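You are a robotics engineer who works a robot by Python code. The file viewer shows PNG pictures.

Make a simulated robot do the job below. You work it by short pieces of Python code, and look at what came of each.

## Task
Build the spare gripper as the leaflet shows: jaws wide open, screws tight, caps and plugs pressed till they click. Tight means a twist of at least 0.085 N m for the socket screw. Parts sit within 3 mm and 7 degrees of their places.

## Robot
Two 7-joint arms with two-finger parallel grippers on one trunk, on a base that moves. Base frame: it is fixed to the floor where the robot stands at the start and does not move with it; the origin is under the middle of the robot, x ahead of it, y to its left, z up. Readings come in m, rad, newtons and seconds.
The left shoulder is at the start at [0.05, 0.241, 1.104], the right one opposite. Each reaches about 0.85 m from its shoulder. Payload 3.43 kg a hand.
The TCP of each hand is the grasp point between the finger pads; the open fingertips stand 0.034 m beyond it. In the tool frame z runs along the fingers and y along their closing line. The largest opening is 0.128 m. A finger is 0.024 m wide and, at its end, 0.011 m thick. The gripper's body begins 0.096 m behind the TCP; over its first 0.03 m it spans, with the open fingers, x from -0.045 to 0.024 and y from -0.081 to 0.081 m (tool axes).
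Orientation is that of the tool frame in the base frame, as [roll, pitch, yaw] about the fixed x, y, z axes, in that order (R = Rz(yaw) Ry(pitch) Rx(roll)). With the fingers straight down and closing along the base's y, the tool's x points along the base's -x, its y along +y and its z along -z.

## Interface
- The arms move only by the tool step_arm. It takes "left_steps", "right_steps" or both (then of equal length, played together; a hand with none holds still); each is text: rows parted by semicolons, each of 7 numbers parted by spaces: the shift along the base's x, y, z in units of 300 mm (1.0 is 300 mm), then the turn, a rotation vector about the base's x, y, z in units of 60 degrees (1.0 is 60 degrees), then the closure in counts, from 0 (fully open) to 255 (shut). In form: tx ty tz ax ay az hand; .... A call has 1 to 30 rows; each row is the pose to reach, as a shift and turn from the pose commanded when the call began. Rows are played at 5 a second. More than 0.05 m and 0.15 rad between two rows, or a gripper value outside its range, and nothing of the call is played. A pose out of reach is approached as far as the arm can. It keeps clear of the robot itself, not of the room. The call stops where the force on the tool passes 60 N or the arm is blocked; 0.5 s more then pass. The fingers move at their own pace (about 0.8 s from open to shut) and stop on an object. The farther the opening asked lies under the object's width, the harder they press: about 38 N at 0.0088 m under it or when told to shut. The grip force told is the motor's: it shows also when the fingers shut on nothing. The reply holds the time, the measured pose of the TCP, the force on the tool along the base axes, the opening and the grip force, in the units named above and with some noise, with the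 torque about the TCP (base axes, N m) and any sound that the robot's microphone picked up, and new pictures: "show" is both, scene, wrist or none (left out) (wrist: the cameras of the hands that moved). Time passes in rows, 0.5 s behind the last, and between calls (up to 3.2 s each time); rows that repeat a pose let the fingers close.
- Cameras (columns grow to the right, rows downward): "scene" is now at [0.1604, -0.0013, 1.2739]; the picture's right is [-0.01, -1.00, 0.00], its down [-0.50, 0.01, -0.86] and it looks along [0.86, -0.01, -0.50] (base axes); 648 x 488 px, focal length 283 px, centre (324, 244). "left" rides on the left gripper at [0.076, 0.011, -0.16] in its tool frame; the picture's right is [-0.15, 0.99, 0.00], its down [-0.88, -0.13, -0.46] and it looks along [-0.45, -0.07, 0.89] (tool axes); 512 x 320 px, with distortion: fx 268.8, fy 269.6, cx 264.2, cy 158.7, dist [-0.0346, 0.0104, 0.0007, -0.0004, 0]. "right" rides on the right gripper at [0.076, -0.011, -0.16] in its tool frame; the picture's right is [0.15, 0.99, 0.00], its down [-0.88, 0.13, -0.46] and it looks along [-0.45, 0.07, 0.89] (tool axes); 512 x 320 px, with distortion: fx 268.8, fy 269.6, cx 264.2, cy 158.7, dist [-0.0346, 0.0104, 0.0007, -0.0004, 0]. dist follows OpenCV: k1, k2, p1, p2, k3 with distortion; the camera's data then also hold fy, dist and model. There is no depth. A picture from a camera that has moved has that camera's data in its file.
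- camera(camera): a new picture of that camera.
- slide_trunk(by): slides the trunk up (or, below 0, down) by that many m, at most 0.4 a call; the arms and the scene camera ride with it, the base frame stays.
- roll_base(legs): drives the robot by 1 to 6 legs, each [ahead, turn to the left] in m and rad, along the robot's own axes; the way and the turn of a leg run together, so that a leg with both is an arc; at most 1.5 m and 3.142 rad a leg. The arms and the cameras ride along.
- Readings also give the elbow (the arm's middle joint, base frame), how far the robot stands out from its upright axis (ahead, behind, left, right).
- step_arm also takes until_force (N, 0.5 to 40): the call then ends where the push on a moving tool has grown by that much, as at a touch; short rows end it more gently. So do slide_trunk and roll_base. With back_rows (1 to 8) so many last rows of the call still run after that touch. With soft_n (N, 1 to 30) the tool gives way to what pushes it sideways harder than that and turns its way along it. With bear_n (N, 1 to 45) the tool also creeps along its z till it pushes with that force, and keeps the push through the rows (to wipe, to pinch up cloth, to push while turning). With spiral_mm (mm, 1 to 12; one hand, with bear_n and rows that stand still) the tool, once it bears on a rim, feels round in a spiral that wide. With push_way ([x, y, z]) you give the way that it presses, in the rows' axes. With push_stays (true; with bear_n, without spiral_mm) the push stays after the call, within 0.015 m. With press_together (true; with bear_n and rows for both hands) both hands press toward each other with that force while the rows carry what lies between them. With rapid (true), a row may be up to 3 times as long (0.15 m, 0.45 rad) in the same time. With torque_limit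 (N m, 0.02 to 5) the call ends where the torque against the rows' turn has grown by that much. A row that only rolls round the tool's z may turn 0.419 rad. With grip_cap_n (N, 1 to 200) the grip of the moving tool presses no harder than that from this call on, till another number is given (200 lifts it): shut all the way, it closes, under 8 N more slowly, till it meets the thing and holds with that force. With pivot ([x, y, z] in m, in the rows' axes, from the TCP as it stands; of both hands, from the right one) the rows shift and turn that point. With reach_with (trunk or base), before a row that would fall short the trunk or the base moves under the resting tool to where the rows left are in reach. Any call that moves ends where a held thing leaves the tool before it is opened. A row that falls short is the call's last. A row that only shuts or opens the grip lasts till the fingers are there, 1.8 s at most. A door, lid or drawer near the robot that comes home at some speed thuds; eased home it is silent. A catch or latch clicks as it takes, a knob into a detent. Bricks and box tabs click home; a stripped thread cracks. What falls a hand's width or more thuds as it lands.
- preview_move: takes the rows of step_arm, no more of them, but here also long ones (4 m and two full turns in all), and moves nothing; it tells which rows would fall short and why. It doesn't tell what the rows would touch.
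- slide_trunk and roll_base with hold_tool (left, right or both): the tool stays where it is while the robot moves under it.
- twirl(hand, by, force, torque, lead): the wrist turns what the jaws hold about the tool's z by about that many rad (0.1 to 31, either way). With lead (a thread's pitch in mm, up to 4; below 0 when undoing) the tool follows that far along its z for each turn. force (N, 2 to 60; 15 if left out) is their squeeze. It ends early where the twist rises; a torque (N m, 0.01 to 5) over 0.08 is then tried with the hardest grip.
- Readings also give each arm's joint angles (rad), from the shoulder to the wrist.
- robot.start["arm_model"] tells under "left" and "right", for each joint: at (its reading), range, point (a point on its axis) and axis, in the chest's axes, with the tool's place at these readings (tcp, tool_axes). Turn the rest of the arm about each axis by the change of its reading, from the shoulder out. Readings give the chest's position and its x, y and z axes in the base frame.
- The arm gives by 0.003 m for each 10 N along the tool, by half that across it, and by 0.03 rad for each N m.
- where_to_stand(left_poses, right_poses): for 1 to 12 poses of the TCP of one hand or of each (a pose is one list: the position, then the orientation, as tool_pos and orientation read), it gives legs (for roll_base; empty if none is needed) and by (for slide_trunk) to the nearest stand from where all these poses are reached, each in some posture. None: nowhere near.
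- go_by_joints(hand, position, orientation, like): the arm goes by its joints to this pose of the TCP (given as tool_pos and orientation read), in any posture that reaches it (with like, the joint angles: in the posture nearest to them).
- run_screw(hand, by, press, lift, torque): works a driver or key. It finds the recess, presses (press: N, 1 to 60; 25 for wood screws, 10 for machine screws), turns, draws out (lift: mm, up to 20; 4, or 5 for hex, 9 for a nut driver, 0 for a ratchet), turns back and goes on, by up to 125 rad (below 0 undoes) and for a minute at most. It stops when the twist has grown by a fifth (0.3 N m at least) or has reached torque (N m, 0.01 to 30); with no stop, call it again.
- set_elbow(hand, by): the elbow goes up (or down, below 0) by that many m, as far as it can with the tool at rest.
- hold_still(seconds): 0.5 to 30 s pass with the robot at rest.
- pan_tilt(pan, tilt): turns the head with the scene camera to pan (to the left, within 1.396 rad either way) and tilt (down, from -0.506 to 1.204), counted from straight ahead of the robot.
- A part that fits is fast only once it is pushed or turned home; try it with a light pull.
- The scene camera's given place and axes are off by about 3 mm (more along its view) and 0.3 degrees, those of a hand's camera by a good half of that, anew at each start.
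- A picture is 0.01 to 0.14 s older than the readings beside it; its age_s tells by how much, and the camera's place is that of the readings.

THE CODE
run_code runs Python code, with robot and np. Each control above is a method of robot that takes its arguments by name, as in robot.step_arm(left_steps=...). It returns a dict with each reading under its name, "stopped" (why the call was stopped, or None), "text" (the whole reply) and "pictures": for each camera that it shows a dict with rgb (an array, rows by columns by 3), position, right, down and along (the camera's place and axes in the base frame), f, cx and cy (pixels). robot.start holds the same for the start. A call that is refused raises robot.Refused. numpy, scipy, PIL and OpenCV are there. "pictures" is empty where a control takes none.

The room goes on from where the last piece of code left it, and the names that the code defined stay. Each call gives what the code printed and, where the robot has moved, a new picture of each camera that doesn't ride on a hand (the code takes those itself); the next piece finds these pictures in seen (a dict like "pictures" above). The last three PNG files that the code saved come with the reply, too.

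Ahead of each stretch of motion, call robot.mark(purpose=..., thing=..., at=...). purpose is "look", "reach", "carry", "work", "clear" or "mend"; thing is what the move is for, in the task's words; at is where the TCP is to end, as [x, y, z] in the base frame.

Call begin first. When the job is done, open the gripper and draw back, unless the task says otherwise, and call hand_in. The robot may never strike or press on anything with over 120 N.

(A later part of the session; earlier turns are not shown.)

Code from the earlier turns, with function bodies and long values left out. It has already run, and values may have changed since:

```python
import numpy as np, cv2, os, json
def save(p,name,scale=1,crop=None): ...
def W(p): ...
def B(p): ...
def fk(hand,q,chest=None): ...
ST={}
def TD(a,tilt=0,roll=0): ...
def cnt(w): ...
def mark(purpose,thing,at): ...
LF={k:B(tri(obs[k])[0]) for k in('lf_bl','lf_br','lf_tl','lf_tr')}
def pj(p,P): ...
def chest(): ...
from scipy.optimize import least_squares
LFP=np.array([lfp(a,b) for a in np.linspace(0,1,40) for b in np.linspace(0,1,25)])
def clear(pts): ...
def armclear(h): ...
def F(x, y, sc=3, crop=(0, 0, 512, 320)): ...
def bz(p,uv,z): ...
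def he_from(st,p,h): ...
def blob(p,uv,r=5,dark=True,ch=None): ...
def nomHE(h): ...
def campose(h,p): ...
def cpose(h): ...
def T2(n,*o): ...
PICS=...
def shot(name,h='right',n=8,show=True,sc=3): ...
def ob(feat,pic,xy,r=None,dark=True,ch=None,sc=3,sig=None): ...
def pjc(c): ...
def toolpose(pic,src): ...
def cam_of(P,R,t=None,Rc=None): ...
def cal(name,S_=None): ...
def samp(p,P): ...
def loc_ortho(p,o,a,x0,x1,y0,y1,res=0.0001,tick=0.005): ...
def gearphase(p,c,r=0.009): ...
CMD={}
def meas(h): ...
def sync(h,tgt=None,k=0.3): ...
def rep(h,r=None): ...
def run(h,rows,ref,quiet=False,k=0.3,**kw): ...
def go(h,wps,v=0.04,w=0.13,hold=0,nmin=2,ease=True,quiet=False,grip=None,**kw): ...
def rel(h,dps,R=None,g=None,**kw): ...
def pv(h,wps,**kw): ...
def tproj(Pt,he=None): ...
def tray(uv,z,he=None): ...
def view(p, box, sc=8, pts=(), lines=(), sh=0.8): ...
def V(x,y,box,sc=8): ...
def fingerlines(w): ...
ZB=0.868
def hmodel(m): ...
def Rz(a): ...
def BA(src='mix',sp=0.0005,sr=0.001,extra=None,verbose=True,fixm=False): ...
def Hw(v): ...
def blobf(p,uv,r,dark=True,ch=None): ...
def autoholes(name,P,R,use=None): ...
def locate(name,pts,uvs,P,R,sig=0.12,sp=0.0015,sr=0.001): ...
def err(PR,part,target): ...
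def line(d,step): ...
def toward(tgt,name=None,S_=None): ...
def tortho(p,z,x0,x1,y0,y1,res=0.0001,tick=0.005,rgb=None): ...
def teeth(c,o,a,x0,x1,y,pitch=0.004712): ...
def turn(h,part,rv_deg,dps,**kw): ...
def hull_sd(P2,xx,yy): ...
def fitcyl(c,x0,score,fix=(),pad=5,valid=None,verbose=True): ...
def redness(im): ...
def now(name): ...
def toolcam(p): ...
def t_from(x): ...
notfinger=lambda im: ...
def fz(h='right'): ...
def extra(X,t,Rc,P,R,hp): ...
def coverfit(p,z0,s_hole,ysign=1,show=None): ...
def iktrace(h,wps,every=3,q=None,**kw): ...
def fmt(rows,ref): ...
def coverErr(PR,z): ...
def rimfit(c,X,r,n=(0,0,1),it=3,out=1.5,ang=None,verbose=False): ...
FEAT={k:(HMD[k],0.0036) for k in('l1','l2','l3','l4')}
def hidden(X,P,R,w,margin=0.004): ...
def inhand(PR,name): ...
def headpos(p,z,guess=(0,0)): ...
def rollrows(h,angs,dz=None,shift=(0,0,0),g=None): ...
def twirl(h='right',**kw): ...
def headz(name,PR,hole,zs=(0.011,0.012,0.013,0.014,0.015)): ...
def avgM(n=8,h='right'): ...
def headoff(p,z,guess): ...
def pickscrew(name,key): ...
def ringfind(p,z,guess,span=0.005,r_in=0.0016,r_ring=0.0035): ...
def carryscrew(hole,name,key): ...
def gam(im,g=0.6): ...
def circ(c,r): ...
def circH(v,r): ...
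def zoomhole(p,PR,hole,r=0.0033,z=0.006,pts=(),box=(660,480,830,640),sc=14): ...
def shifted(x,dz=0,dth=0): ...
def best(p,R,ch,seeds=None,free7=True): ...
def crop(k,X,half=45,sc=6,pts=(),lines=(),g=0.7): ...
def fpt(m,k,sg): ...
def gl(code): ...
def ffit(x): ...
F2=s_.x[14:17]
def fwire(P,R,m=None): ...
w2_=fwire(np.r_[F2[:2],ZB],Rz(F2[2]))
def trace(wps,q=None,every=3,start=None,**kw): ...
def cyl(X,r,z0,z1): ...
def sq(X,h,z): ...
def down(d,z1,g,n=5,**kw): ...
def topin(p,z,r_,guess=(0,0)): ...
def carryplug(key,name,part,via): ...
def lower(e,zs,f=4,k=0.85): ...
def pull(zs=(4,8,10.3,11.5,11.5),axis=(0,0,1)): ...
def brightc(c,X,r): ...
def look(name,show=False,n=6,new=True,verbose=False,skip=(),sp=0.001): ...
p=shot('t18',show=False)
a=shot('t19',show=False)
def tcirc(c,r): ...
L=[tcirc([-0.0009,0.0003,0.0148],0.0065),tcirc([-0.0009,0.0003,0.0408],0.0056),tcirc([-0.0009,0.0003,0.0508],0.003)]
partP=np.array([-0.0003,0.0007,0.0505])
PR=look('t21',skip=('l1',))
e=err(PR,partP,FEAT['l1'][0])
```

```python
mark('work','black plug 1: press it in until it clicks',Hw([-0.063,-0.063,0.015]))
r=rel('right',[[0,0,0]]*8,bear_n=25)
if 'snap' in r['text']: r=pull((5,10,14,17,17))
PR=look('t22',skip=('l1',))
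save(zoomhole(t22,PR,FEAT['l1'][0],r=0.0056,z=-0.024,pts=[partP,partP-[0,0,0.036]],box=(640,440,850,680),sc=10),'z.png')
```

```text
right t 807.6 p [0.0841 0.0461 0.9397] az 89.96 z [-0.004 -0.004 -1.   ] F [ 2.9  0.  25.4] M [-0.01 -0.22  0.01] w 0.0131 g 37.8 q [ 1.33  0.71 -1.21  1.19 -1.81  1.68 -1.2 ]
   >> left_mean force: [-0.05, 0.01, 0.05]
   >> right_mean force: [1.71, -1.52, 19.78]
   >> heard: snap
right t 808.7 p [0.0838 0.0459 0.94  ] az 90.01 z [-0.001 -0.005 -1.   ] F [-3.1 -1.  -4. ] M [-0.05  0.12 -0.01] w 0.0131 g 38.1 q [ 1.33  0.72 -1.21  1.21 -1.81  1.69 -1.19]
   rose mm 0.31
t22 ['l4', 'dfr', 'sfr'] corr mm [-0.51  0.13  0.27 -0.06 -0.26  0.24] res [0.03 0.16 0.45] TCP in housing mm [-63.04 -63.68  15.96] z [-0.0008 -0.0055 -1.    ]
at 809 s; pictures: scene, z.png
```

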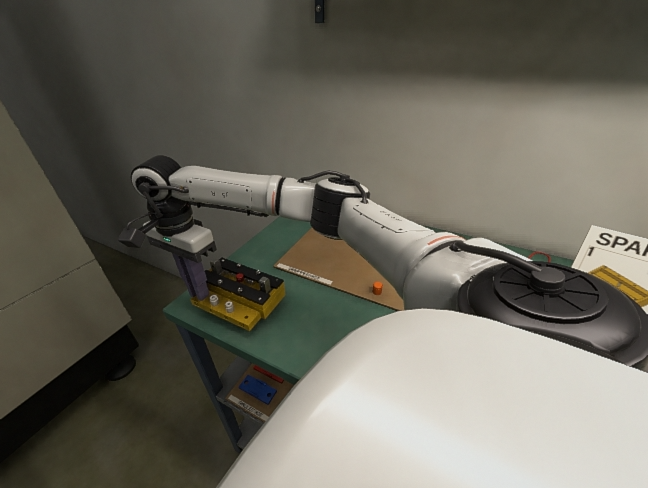

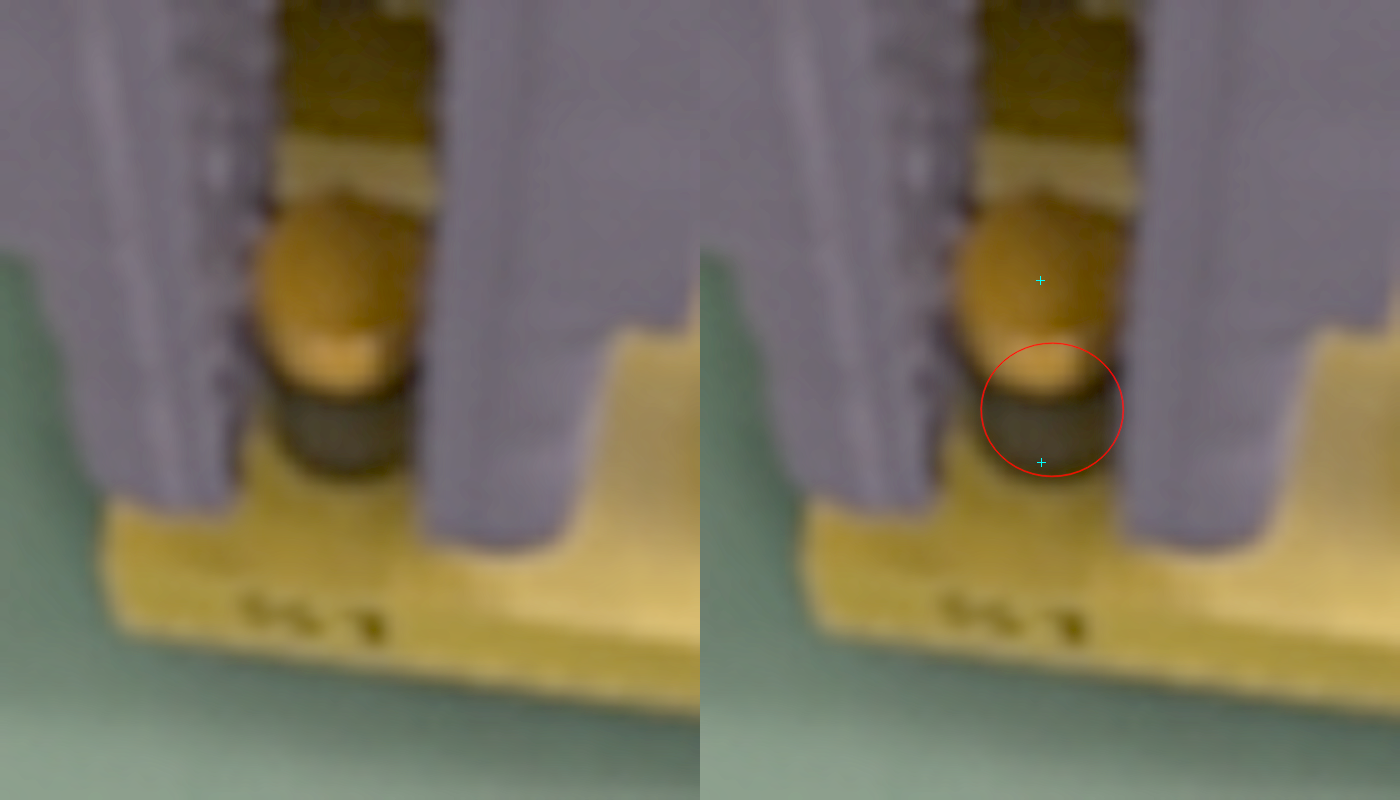

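```python
FEAT.pop('l1')
mark('clear','black plug 1',CMD['right'][0]+[0,0,0.05])
r=rel('right',[[0,0,0]],g=cnt(0.023));sync('right')
X=np.array([0.4662,0.3672,0.907]);mark('reach','black plug 2',[X[0],X[1],0.92]);p0=CMD['right'][0]
wps=[(p0+[0.003,-0.002,0.042],TD(90)),([0.15,0.07,1.01],TD(90)),([0.30,0.19,1.014],TD(90)),([0.445,0.34,0.995],TD(90)),([X[0],X[1]-0.002,0.974],TD(90)),([X[0],X[1],0.958],TD(90))]
r=go('right',wps,w=0.14,hold=1);print('elbow',B(ST['right_elbow']),clear(fk('right',ST['right_joint angles'],chest())[2]))
p=shot('t23');P,R=meas('right')
def orangec(p,z,guess):
    c=toolcam(p);g=np.arange(-0.011,0.011,0.0002);x,y=np.meshgrid(g,g);X=np.array([-guess[1],-guess[0],-z])
    for it in range(3):
        I=samp(c,X+np.stack([x,y,0*x],-1));s=(I[...,0]-I[...,2])/(I[...,0]+I[...,2]+20);m=np.percentile(s[np.hypot(x,y)<0.004],50);w=np.clip((s-0.72*m)/(0.1*m)+.5,0,1)*(np.hypot(x,y)<0.0095)
        X=X+[(w*x).sum()/w.sum(),(w*y).sum()/w.sum(),0]
    return t_from(X)
print('check',orangec(t17,0.0175,(0,0)),orangec(t19,0.0175,(0,0)))
h=orangec(p,P[2]-0.9045,(R.T@(X-P))[:2]);print(h,P+R@h)
```

```text
right t 809.9 p [0.0845 0.047  0.9398] az 89.94 z [-0.003 -0.006 -1.   ] F [0.8 0.4 0. ] M [ 0.04  0.01 -0.01] w 0.0228 g 0.0 q [ 1.33  0.72 -1.21  1.21 -1.81  1.69 -1.19]
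   >> left_mean force: [0.18, -0.35, -0.09]
   >> right_mean force: [-0.99, 0.0, -0.05]
right t 813.9 p [0.4668 0.3665 0.9611] az 90.03 z [ 0.007  0.003 -1.   ] F [-0.4  0.   0.2] M [ 0.01 -0.01 -0.01] w 0.0228 g 0.0 q [ 1.23  2.02 -1.4   1.63 -1.44  1.43 -2.02]
elbow [0.7259 0.2186 1.2349] [0.141 0.132]
t23 cam-derived [0.4669 0.3664 0.9608] az 89.97 [ 0.0067  0.0031 -1.    ]
check [-0.0011  0.0005  0.0175] [-0.0011  0.0007  0.0175]
[-0.0005  0.0013  0.0566] [0.4659 0.3671 0.9045]
at 814 s; pictures: scene, t23.png
```

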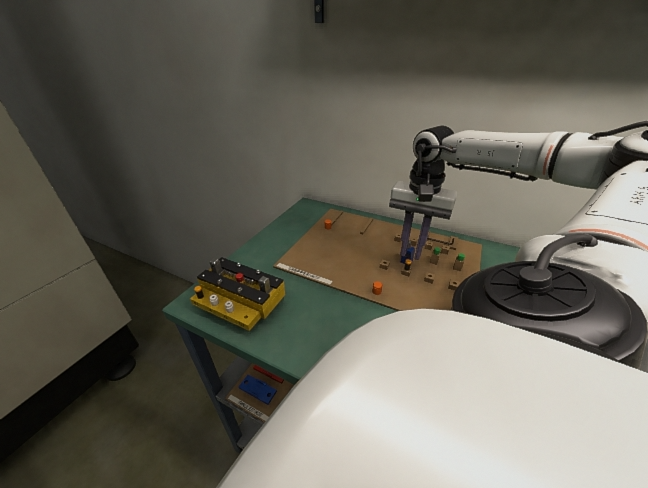

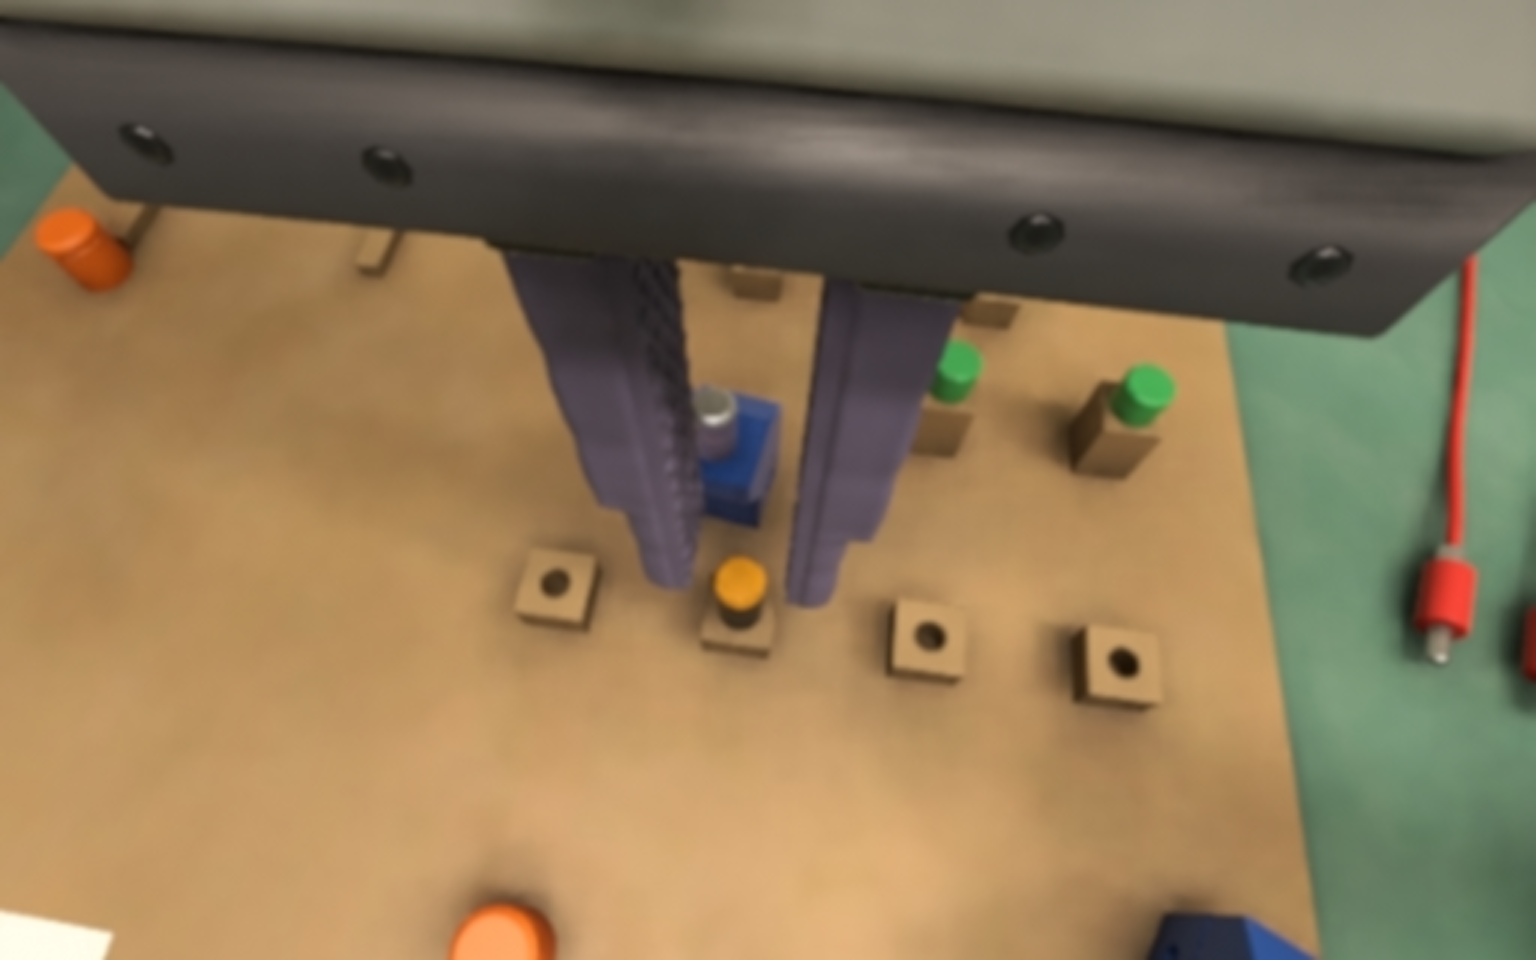

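```python
r=down([-0.0006,0.0003],0.920,cnt(0.023))
p=shot('t24',show=False);zt=meas('right')[0][2]-0.9045;h=orangec(p,zt,(0,0));print(h)
if abs(h[1]-0.0005)<0.0014 and abs(h[0])<0.003 and not r['stopped']:
    r=rel('right',[[0,0,0]],g=255)
    mark('carry','black plug 2 to the outer right hole of the ledge',Hw([0.063,-0.063,0.015]))
    r=rel('right',[[0,y,z] for y,z in ((0,0.003),(0,0.010),(-0.0005,0.021),(-0.002,0.031),(-0.003,0.036))])
a=shot('t25',show=False);h=orangec(a,zt,(0,0));print(h)
L=[tcirc([h[0]+0.0002,0.0003,zt-0.0027],0.0065),tcirc([h[0]+0.0002,0.0003,zt+0.0233],0.0056)]
save(np.hstack([gam(view(q,(660,440,830,660),sc=10,lines=l)) for q,l in ((p,L),(a,L),(a,[]))]),'z.png')
```

```text
right t 815.2 p [0.4653 0.3668 0.921 ] az 89.93 z [ 0.006  0.003 -1.   ] F [-0.  -0.3  1.4] M [-0.01  0.    0.  ] w 0.0228 g 0.0 q [ 1.21  2.   -1.51  1.62 -1.44  1.31 -2.02]
t24 cam-derived [0.4651 0.3669 0.9205] az 89.95 [ 0.0062  0.0027 -1.    ]
[-0.0001  0.0004  0.0165]
right t 816.0 p [0.4653 0.3668 0.9209] az 89.93 z [ 0.006  0.003 -1.   ] F [0.2 0.5 0.2] M [-0.01  0.01  0.  ] w 0.0126 g 38.3 q [ 1.21  2.   -1.51  1.62 -1.44  1.31 -2.02]
   >> left_mean force: [-0.02, 0.16, 0.07]
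   >> right_mean force: [-0.12, 0.05, -0.17]
right t 817.4 p [0.4651 0.3642 0.9585] az 89.90 z [ 0.007  0.004 -1.   ] F [ 0.3  0.1 -0.2] M [-0.03  0.    0.01] w 0.0126 g 38.0 q [ 1.23  2.02 -1.4   1.64 -1.44  1.43 -2.01]
t25 cam-derived [0.4652 0.3642 0.9581] az 89.89 [ 0.0068  0.0049 -1.    ]
[0.0003 0.0006 0.0165]
at 817 s; pictures: scene, z.png
```

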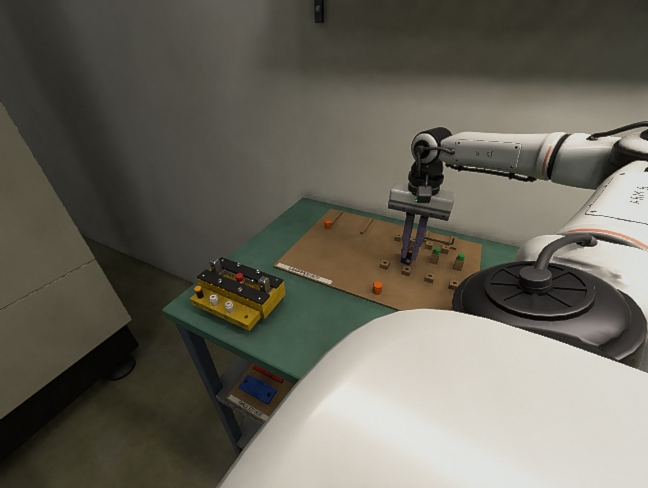

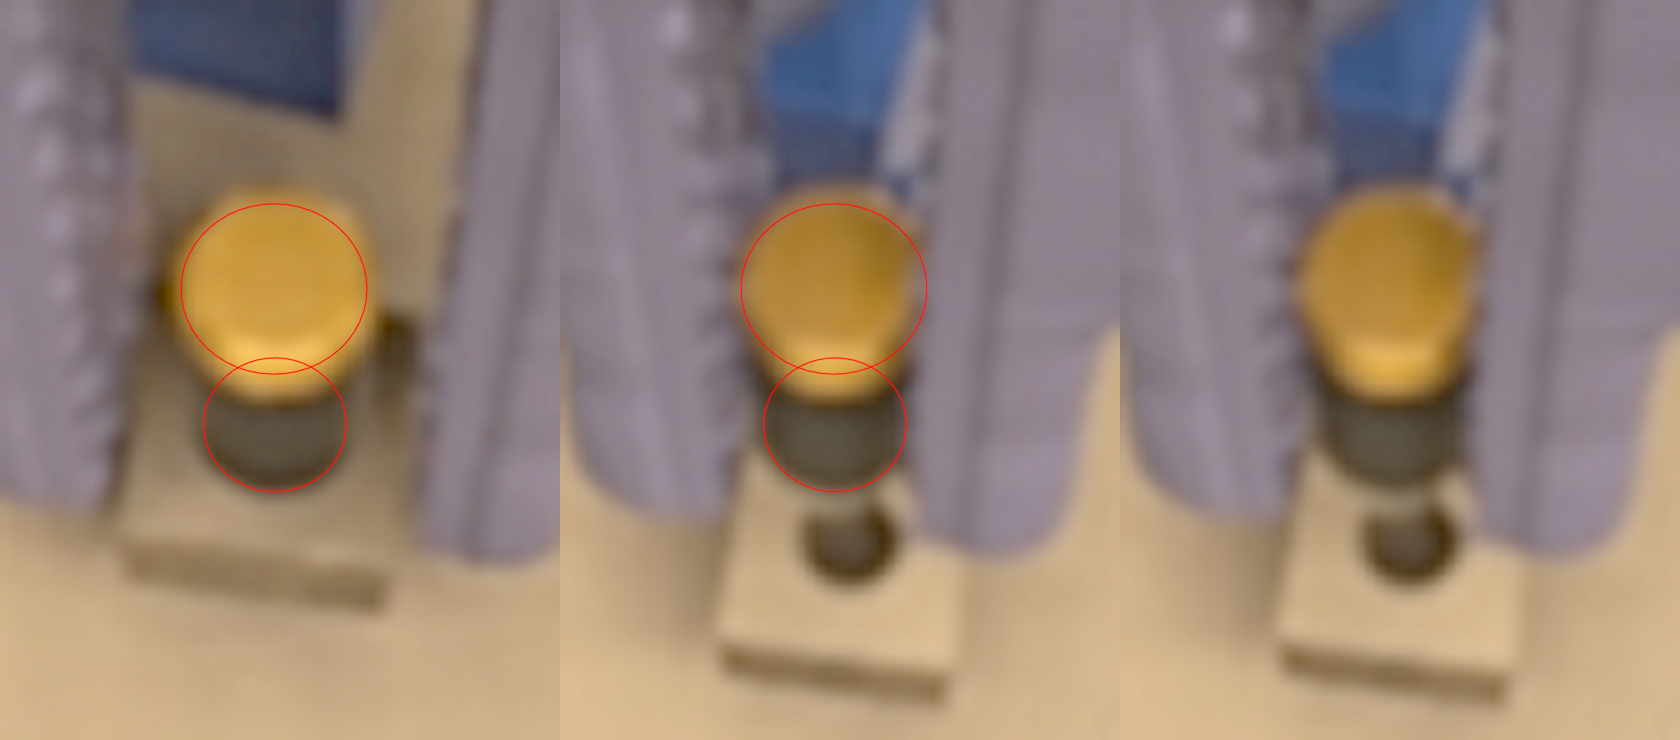

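```python
partP=np.array([0.0006,0.0002,0.0495])
PR,e=carryplug('l4','t26',partP,[[0.445,0.33,0.99],[0.34,0.18,1.008],[0.25,0.062,1.005]])
```

```text
right t 820.8 p [0.2081 0.047  0.9578] az 89.93 z [ 0.001  0.003 -1.   ] F [ 0.1 -1.3 -0.7] M [-0.02 -0.01  0.  ] w 0.0126 g 38.4 q [ 1.24  1.08 -1.16  1.83 -1.7   1.72 -0.92]
t26 ['dfl', 'sfl'] corr mm [ 0.43  0.55  0.49  0.04  0.19 -0.2 ] res [0.23 0.51] TCP in housing mm [ 62.16 -62.61  33.93] z [ 0.0009  0.0027 -1.    ]
   to go mm [ 1.    0.08 -8.43]
at 821 s; pictures: scene, z.png
```

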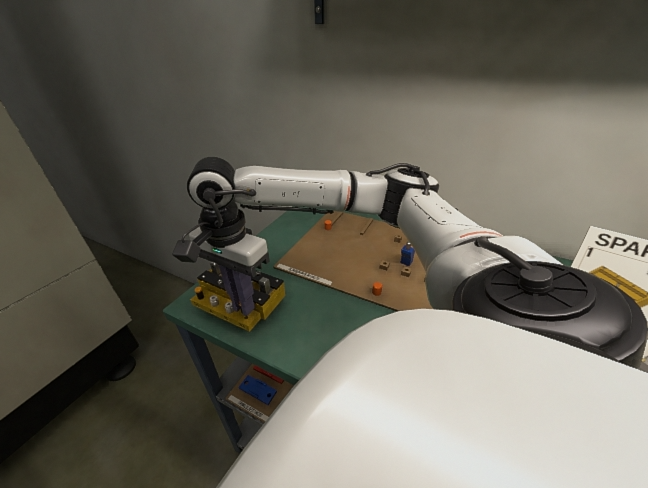

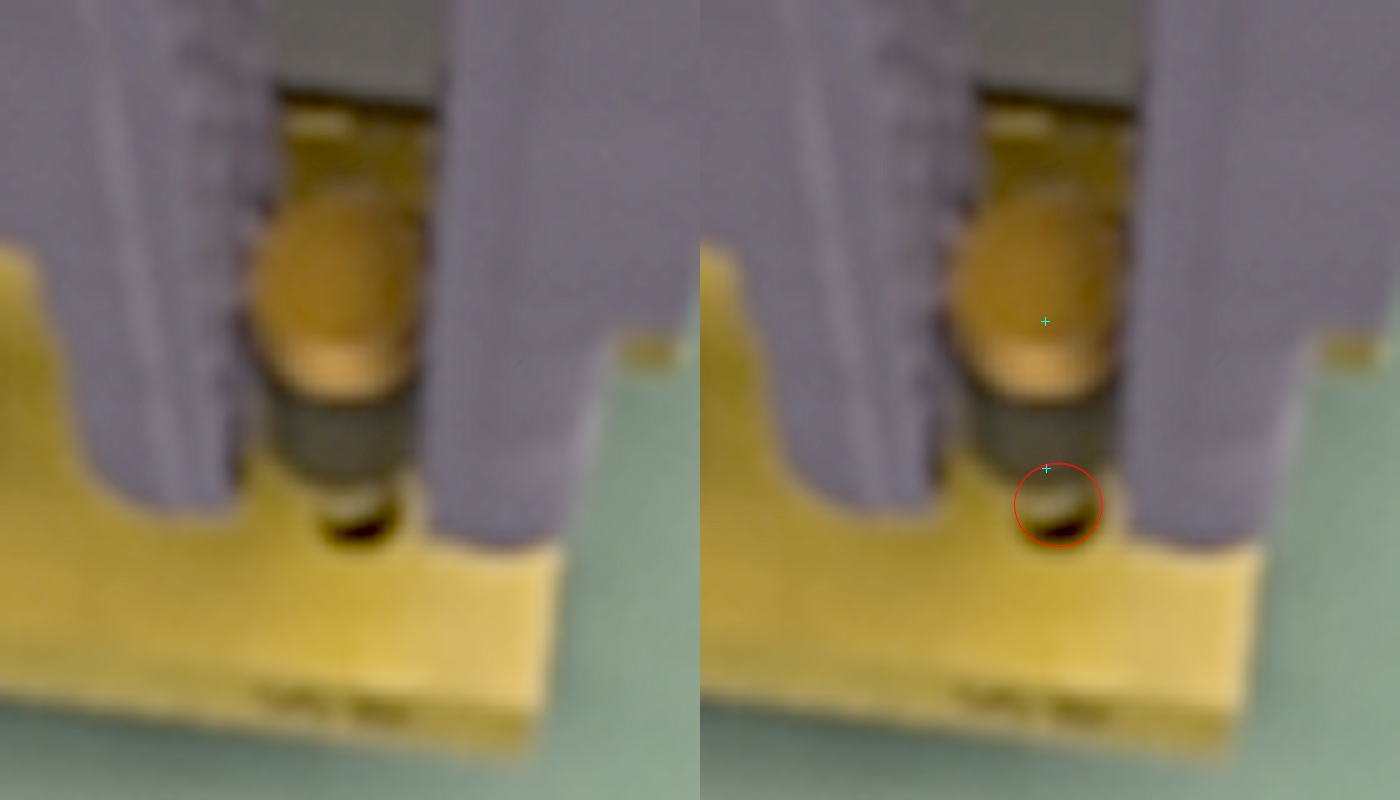

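```python
r=lower(e,[1,2.5,4.5,6.5,8,9.5,11.5,13.5,15.5,17.5,19],f=7,k=0.75)
PR=look('t27',skip=('l4',));e=err(PR,partP,FEAT['l4'][0])
save(zoomhole(t27,PR,FEAT['l4'][0],r=0.0056,z=-0.024,pts=[partP,partP-[0,0,0.036]],box=(640,440,850,680),sc=10),'z.png')
if e[2]>0.007:
    mark('work','black plug 2: press it in until it clicks',Hw([0.063,-0.063,0.015]))
    r=rel('right',[[0,0,0]]*8,bear_n=25)
    if 'snap' in r['text']: r=pull((5,10,13,15,15))
```

```text
right t 823.5 p [0.21   0.0472 0.94  ] az 89.87 z [ 0.002  0.002 -1.   ] F [ 0.3 -0.8  2.5] M [-0.01 -0.01 -0.01] w 0.0126 g 37.9 q [ 1.2   1.08 -1.17  1.83 -1.72  1.68 -0.92]
t27 ['dfl', 'sfl'] corr mm [-0.23 -0.12  0.81  0.03  0.27 -0.1 ] res [0.22 0.57] TCP in housing mm [ 63.37 -63.1   16.45] z [ 0.0016  0.0015 -1.    ]
   to go mm [-0.25  0.62  9.05]
right t 825.2 p [0.2099 0.0471 0.9392] az 89.93 z [-0.002  0.003 -1.   ] F [ 4.4 -0.3 25.3] M [ 0.01 -0.26  0.01] w 0.0126 g 38.3 q [ 1.2   1.08 -1.17  1.82 -1.73  1.68 -0.93]
   >> left_mean force: [-0.34, -0.08, 0.02]
   >> right_mean force: [2.64, -2.98, 20.26]
   >> heard: snap
right t 826.3 p [0.2103 0.0475 0.9389] az 89.96 z [-0.001  0.003 -1.   ] F [ 0.3 -1.5 -5. ] M [0.01 0.1  0.  ] w 0.0126 g 38.0 q [ 1.2   1.08 -1.17  1.83 -1.72  1.68 -0.92]
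   rose mm -0.29
at 826 s; pictures: scene, z.png
```

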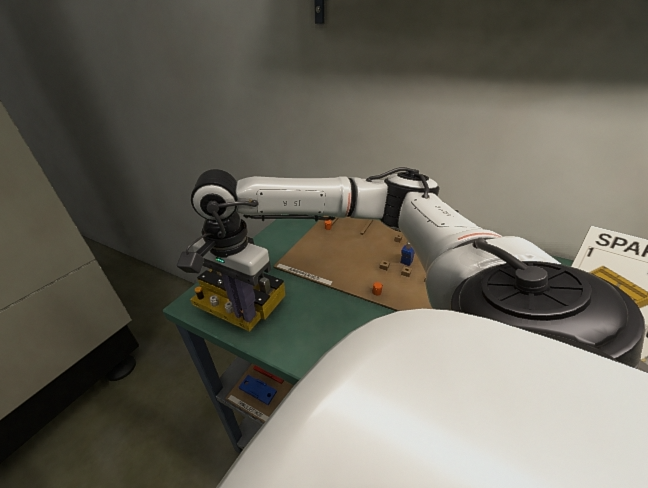

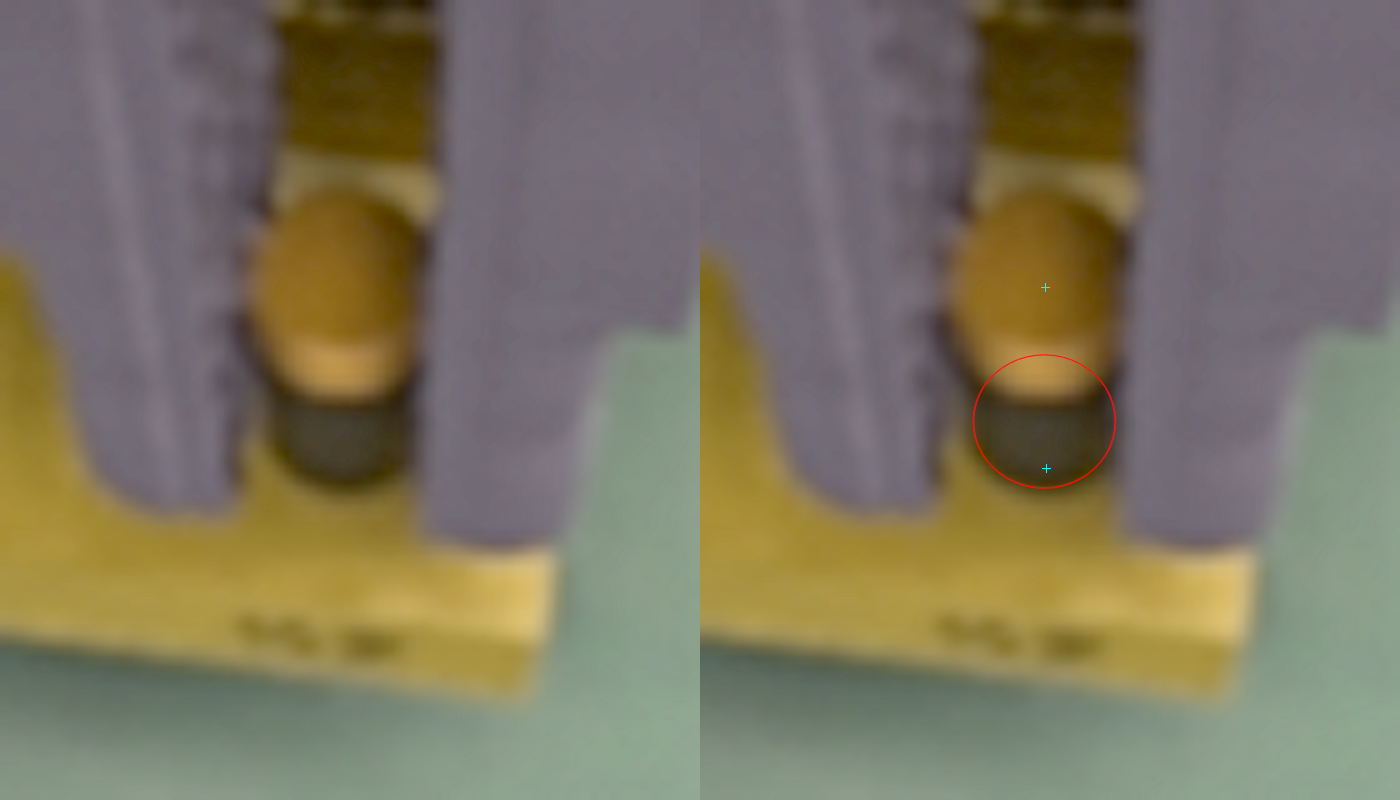

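```python
FEAT.pop('l4')
def fitcam(nm): return dict(cam_of(*PICS[nm][1]['fit']),rgb=PICS[nm][0]['rgb'])
def postwire(x,y=0,hx=0.008,hy=0.007,zt=0.034,zb=-0.002,hz=0.021):
    cs=[(-1,-1),(1,-1),(1,1),(-1,1),(-1,-1)];L=[[Hw([x+a*hx,y+b*hy,z]) for a,b in cs] for z in (zt,zb)]
    L+=[[Hw([x+a*hx,y+b*hy,z]) for z in (zt,zb)] for a,b in cs[:4]]
    L.append([Hw([x+0.0028*np.cos(t),y-hy,hz+0.0028*np.sin(t)]) for t in np.linspace(0,6.29,20)]);return L
ims=[]
for nm,x in (('s5',-0.069),('q0',-0.069),('s20',-0.069),('s5',0.069),('q0',0.069),('t8',0.069)):
    for ov in (0,1): ims.append(crop(fitcam(nm),Hw([x,0,0.02]),half=27,sc=8,lines=postwire(x) if ov else ()))
save(np.vstack([np.hstack(ims[i:i+4]) for i in (0,4,8)]),'z1.png')
```

```text
at 826 s; pictures: z1.png
```

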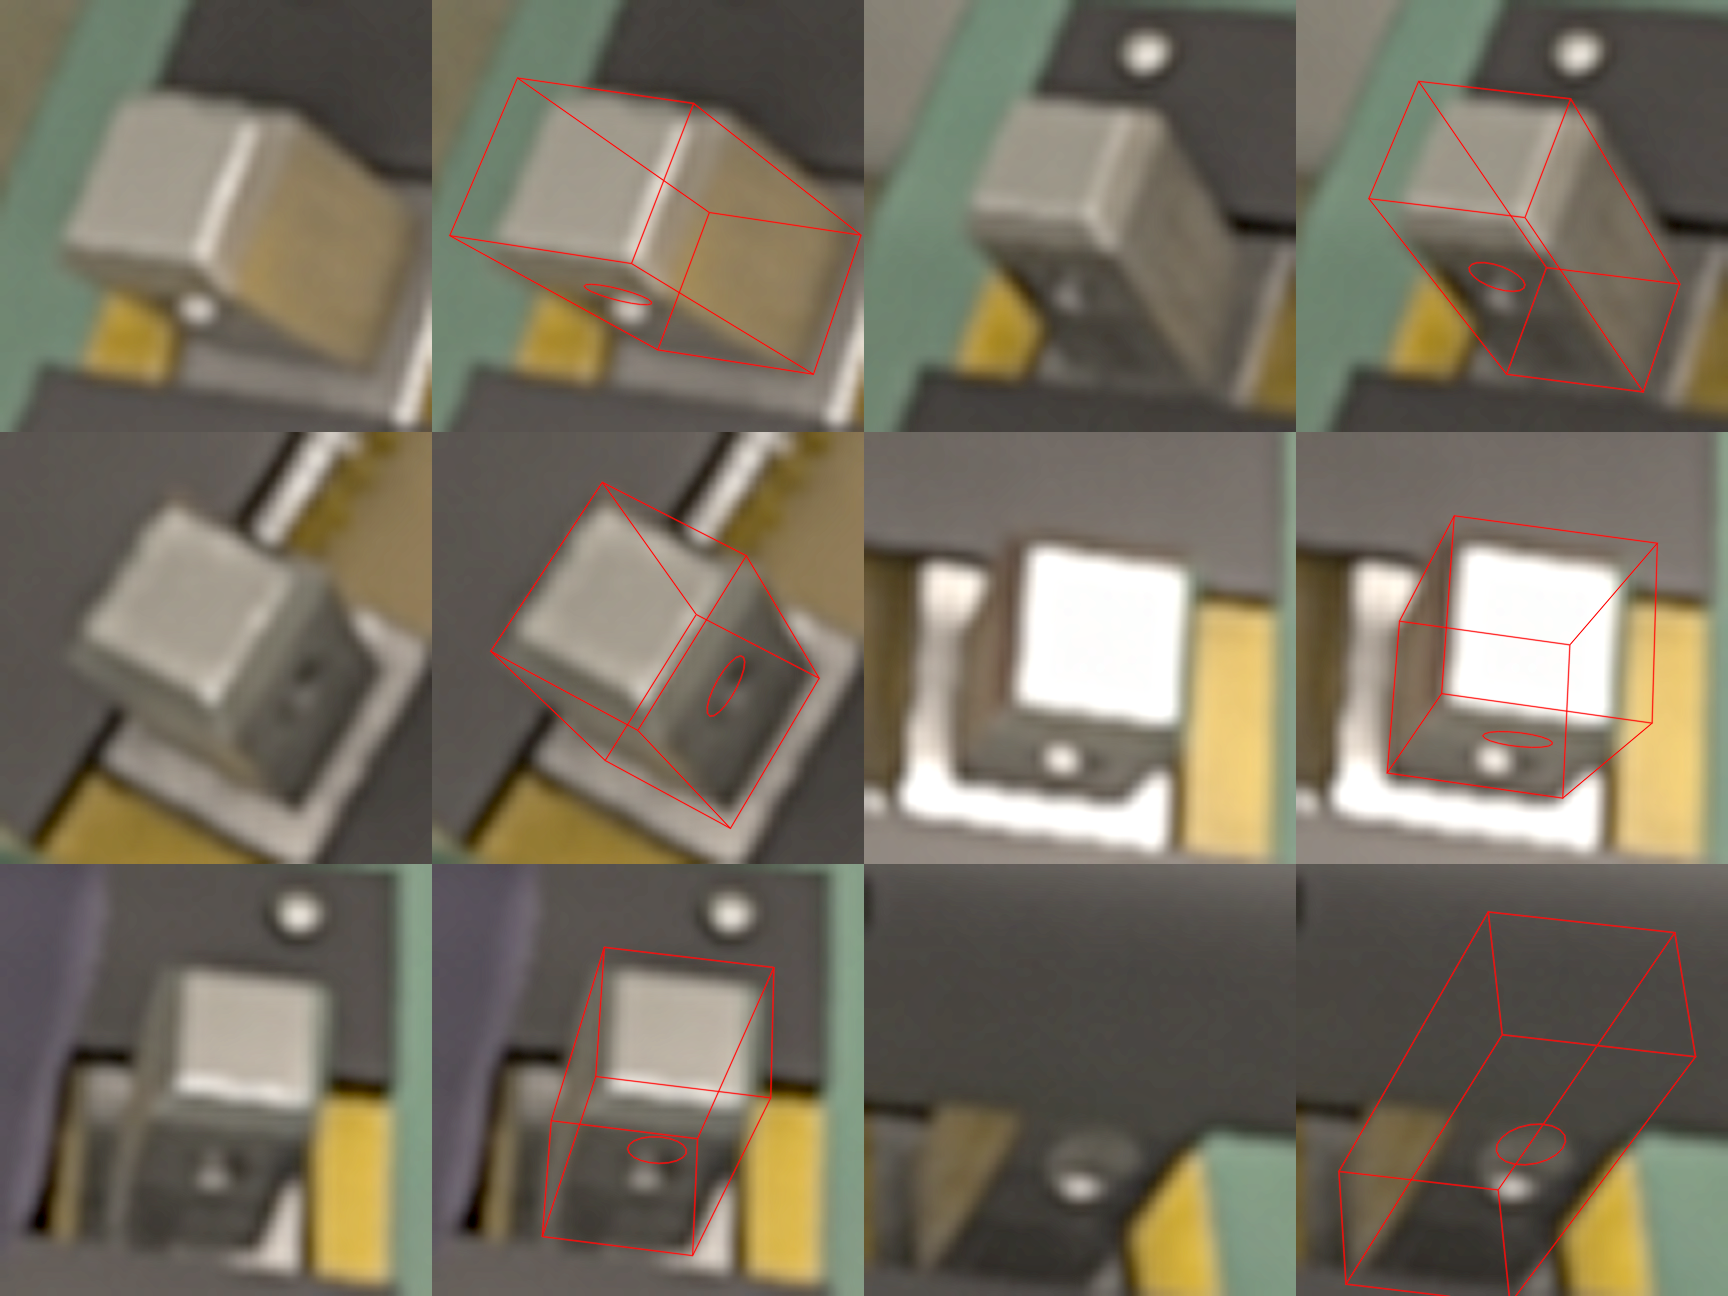

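```python
def cropoff(c,X,half):
    uv=pj(c,W(np.array(X,float)))[0];x=(511-uv[0])*3;y=(319-uv[1])*3
    return int(np.clip(x-half*3,0,1536-half*6)/3),int(np.clip(y-half*3,0,960-half*6)/3)
POB=[('s5',-1,[('T',-1,1,130,97),('T',1,1,250,120),('T',1,-1,203,260),('T',-1,-1,68,240),('B',1,-1,368,370),('B',1,1,415,215)]),
('q0',-1,[('T',-1,1,153,100),('T',1,1,262,112),('T',1,-1,225,215),('T',-1,-1,112,205),('B',1,1,378,262)]),
('s20',-1,[('T',1,1,175,78),('T',1,-1,292,140),('T',-1,-1,213,268),('T',-1,1,85,198),('B',-1,-1,297,378),('B',1,-1,378,238),('H',0,-1,303,255)]),
('s5',1,[('T',-1,1,163,112),('T',1,1,325,135),('T',1,-1,313,295),('T',-1,-1,152,275),('B',-1,-1,92,352),('B',1,-1,262,372),('H',0,-1,205,328)]),
('q0',1,[('T',-1,1,182,107),('T',1,1,313,122),('T',1,-1,310,240),('T',-1,-1,175,222),('B',-1,-1,125,378),('B',1,-1,268,390),('H',0,-1,212,300)]),
('t8',1,[('H',0,-1,229,300)])]
def pfit(x):
    xl,yl,xr,yr,ht,zt,hx,hy,zb,hz=x;o=[]
    for nm,sd,L in POB:
        c=fitcam(nm);off=cropoff(c,Hw([sd*0.069,0,0.02]),27);cx,cy=(xl,yl) if sd<0 else (xr,yr)
        X=[Hw({'T':[cx+a*ht,cy+b*ht,zt],'B':[cx+a*hx,cy+b*hy,zb],'H':[cx,cy-hy,hz]}[k]) for k,a,b,_,_ in L]
        uv=np.array([[511-(off[0]+(u+.5)/8-.5),319-(off[1]+(v+.5)/8-.5)] for *_,u,v in L]);o.append(((pj(c,W(np.array(X)))-uv)/0.5).ravel())
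    return np.concatenate(o)
s_=least_squares(pfit,[-0.069,0,0.069,0,0.006,0.032,0.0075,0.0075,0,0.018],x_scale=1e-3,loss='soft_l1');print(dict(zip('xl yl xr yr ht zt hx hy zb hz'.split(),np.round(s_.x*1e3,2).tolist())),s_.fun.std())
POST=s_.x
```

```text
{'xl': -68.45, 'yl': 0.32, 'xr': 68.45, 'yr': -0.88, 'ht': 6.11, 'zt': 31.92, 'hx': 7.49, 'hy': 7.59, 'zb': 1.39, 'hz': 19.98} 1.0257838028909876
at 826 s; pictures: none, as the robot has not moved
```

```python
for nm in ('t10','t2'):
    c=cal(nm);print(nm,[(511-u)*3+1 for u in pj(c,W(np.array([[0.73,0.304,1.124],[0.704,0.153,0.861]])))[:,0]],[(319-u)*3+1 for u in pj(c,W(np.array([[0.73,0.304,1.124],[0.704,0.153,0.861]])))[:,1]])
print(LF)
def bodyclear(P,R):
    g=np.array([[x,y,z] for x in np.linspace(-0.05,0.03,5) for y in np.linspace(-0.085,0.085,9) for z in np.linspace(-0.096,-0.17,5)]+[[0.076+a,-0.011+b,-0.16+c_] for a in(-.025,.025) for b in(-.025,.025) for c_ in(-.03,.02)])
    return np.linalg.norm((P+g@R.T)[:,None]-LFP[None],axis=2).min()
az2=np.degrees(F2[2])+180;G2=np.r_[F2[:2],ZB]+Rz(F2[2])@[0.002,0,0.056];print(az2,G2)
for dz in (0,0.03,0.06,0.09): print(dz,bodyclear(G2+[0,0,dz],TD(az2)))
p0=CMD['right'][0]
wps=[(p0+[0.003,-0.002,0.042],TD(90)),([0.29,0.085,1.005],TD(86),cnt(0.03)),([0.53,0.25,1.015],TD(68),cnt(0.042)),(G2+[-0.003,-0.001,0.08],TD(az2)),(G2+[0,0,0.066],TD(az2))]
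q=trace(wps+[(G2,TD(az2))],w=0.14,every=2);pv('right',wps+[(G2,TD(az2))],w=0.14)
ims=[crop(k,[0.60,0.28,0.90],lines=w2_,sc=5) for k in ('t2','t10','t23')];save(np.hstack(ims),'z1.png')
```

```text
t10 [np.float64(-1630503.4207187076), np.float64(1204.9903375255658)] [np.float64(-10644.049309396247), np.float64(1761.9904414834527)]
t2 [np.float64(-931345.562030717), np.float64(1589.2179722301557)] [np.float64(-44637.39285900896), np.float64(1936.1645877528388)]
{'lf_bl': array([0.7044, 0.1533, 0.8649]), 'lf_br': array([1.1246, 0.0873, 0.8615]), 'lf_tl': array([0.7296, 0.3041, 1.1236]), 'lf_tr': array([1.1467, 0.237 , 1.1239])}
65.21387502105397 [0.6018 0.2809 0.924 ]
0 0.027242526988317733
0.03 0.02744224528699084
0.06 0.02784624911588518
0.09 0.0287367166452735
0 [0.2105 0.0463 0.9532] [ 1.22  1.08 -1.16  1.84 -1.7   1.72 -0.92] 0.0 elbow [0.459 0.211 1.149] [0.279 0.284]
2 [0.2287 0.0523 0.9925] [ 1.28  1.14 -1.11  1.9  -1.62  1.8  -0.88] 0.0 elbow [0.47  0.218 1.163] [0.272 0.274]
4 [0.2958 0.0884 1.0055] [ 1.26  1.4  -1.08  2.09 -1.52  1.76 -0.87] 0.0 elbow [0.547 0.243 1.184] [0.202 0.202]
6 [0.351  0.1252 1.0095] [ 1.26  1.67 -1.09  2.19 -1.45  1.69 -0.94] 0.0 elbow [0.624 0.246 1.208] [0.147 0.147]
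8 [0.4052 0.166  1.0124] [ 1.28  1.92 -1.15  2.23 -1.4   1.62 -1.07] 0.0 elbow [0.699 0.229 1.23 ] [0.134 0.134]
10 [0.4598 0.2065 1.0142] [ 1.32  2.15 -1.23  2.22 -1.38  1.59 -1.24] 0.0 elbow [0.76  0.198 1.241] [0.154 0.154]
12 [0.5161 0.2425 1.015 ] [ 1.35  2.34 -1.3   2.17 -1.38  1.58 -1.41] 0.0 elbow [0.806 0.162 1.244] [0.176 0.169]
14 [0.583  0.2737 1.0102] [ 1.4   2.51 -1.38  2.09 -1.4   1.58 -1.62] 0.0 elbow [0.843 0.122 1.241] [0.2   0.157]
16 [0.6018 0.2809 0.9622] [ 1.44  2.54 -1.56  2.08 -1.51  1.47 -1.66] 0.0 elbow [0.85  0.115 1.228] [0.198 0.123]
18 [0.6018 0.2809 0.924 ] [ 1.47  2.52 -1.69  2.07 -1.58  1.38 -1.65] 0.0 elbow [0.848 0.119 1.217] [0.189 0.105]
least clearance 0.105
19 rows: every row is in reach
at 826 s; pictures: scene, z1.png
```

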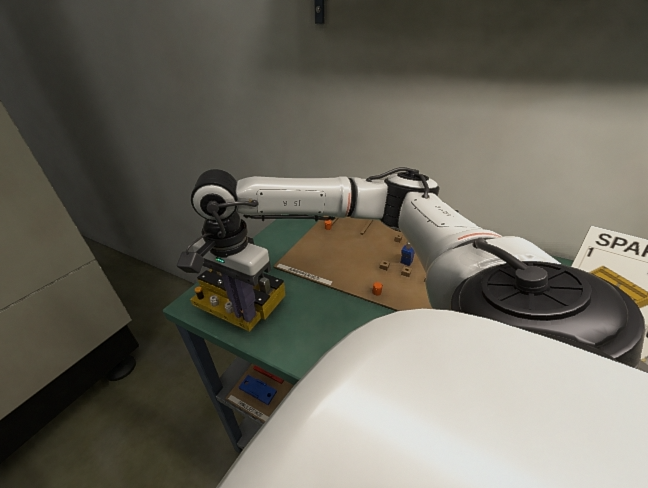

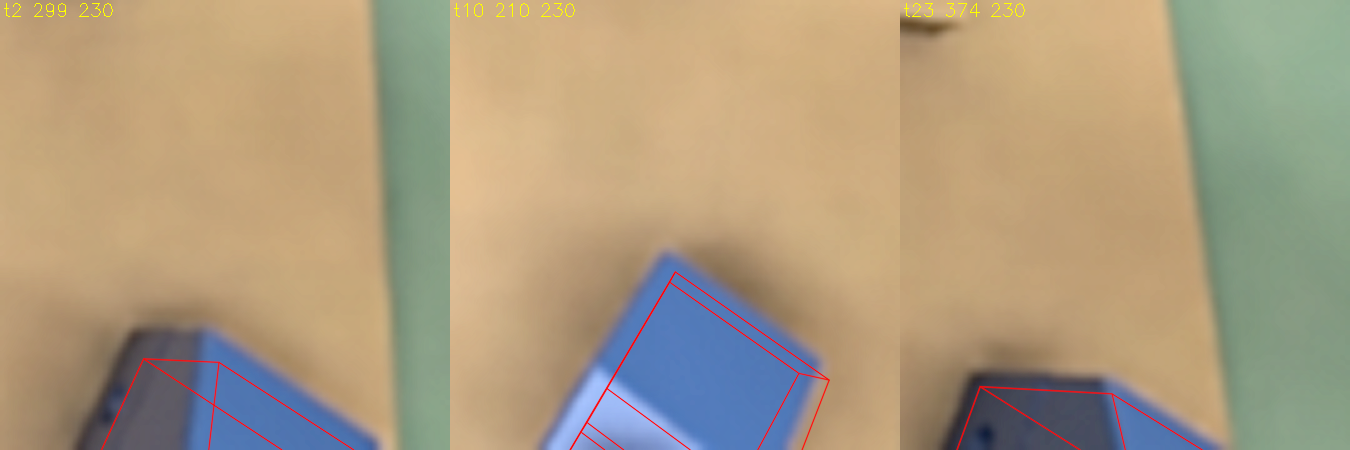

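```python
def onplane(c,uv3,z):
    uv=np.array([511-(uv3[0]-1)/3,319-(uv3[1]-1)/3]);s=least_squares(lambda x:pj(c,W(np.r_[x,z]))[0]-uv,[0.7,0.32],x_scale=1e-3);return s.x
print('leaflet stand corner',onplane(cal('t10'),(1243,775),0.861),onplane(cal('t2'),(1456,804),0.861))
mark('clear','black plug 2',CMD['right'][0]+[0,0,0.05])
r=rel('right',[[0,0,0]],g=cnt(0.023));sync('right')
G2=G2+[-0.001,0.002,0];mark('reach','blue finger for the right post',G2);p0=CMD['right'][0]
wps=[(p0+[0.003,-0.002,0.042],TD(90)),([0.29,0.085,1.005],TD(86),cnt(0.03)),([0.53,0.25,1.012],TD(68),cnt(0.042)),(G2+[-0.012,-0.003,0.079],TD(az2)),(G2+[0,0,0.066],TD(az2))]
r=go('right',wps,w=0.14,hold=1);print('elbow',B(ST['right_elbow']),clear(fk('right',ST['right_joint angles'],chest())[2]),bodyclear(*meas('right')))
p=shot('u1')
c,P,R=now('u1');save(np.hstack([crop(c,[0.60,0.28,0.905],half=40,sc=10,lines=l) for l in ((),w2_)]),'z.png')
```

```text
leaflet stand corner [0.737  0.3422] [0.7372 0.3441]
right t 827.5 p [0.2101 0.0477 0.9392] az 89.94 z [-0.001  0.004 -1.   ] F [0.1 0.6 1. ] M [ 0.05 -0.02  0.  ] w 0.0228 g 0.0 q [ 1.2   1.08 -1.17  1.83 -1.72  1.68 -0.92]
   >> left_mean force: [0.25, -0.1, -0.04]
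   >> right_mean force: [0.13, -0.08, -0.52]
right t 831.3 p [0.6    0.2833 0.9926] az 65.38 z [ 0.001 -0.005 -1.   ] F [ 0.5 -0.2 -0.6] M [0.   0.01 0.02] w 0.042 g 0.0 q [ 1.36  2.54 -1.45  2.06 -1.41  1.5  -1.68]
elbow [0.8462 0.1157 1.2486] [0.209 0.142] 0.02984827076133061
u1 cam-derived [0.5999 0.283  0.9928] az 65.37 [ 0.0008 -0.0048 -1.    ]
at 831 s; pictures: scene, u1.png, z.png
```

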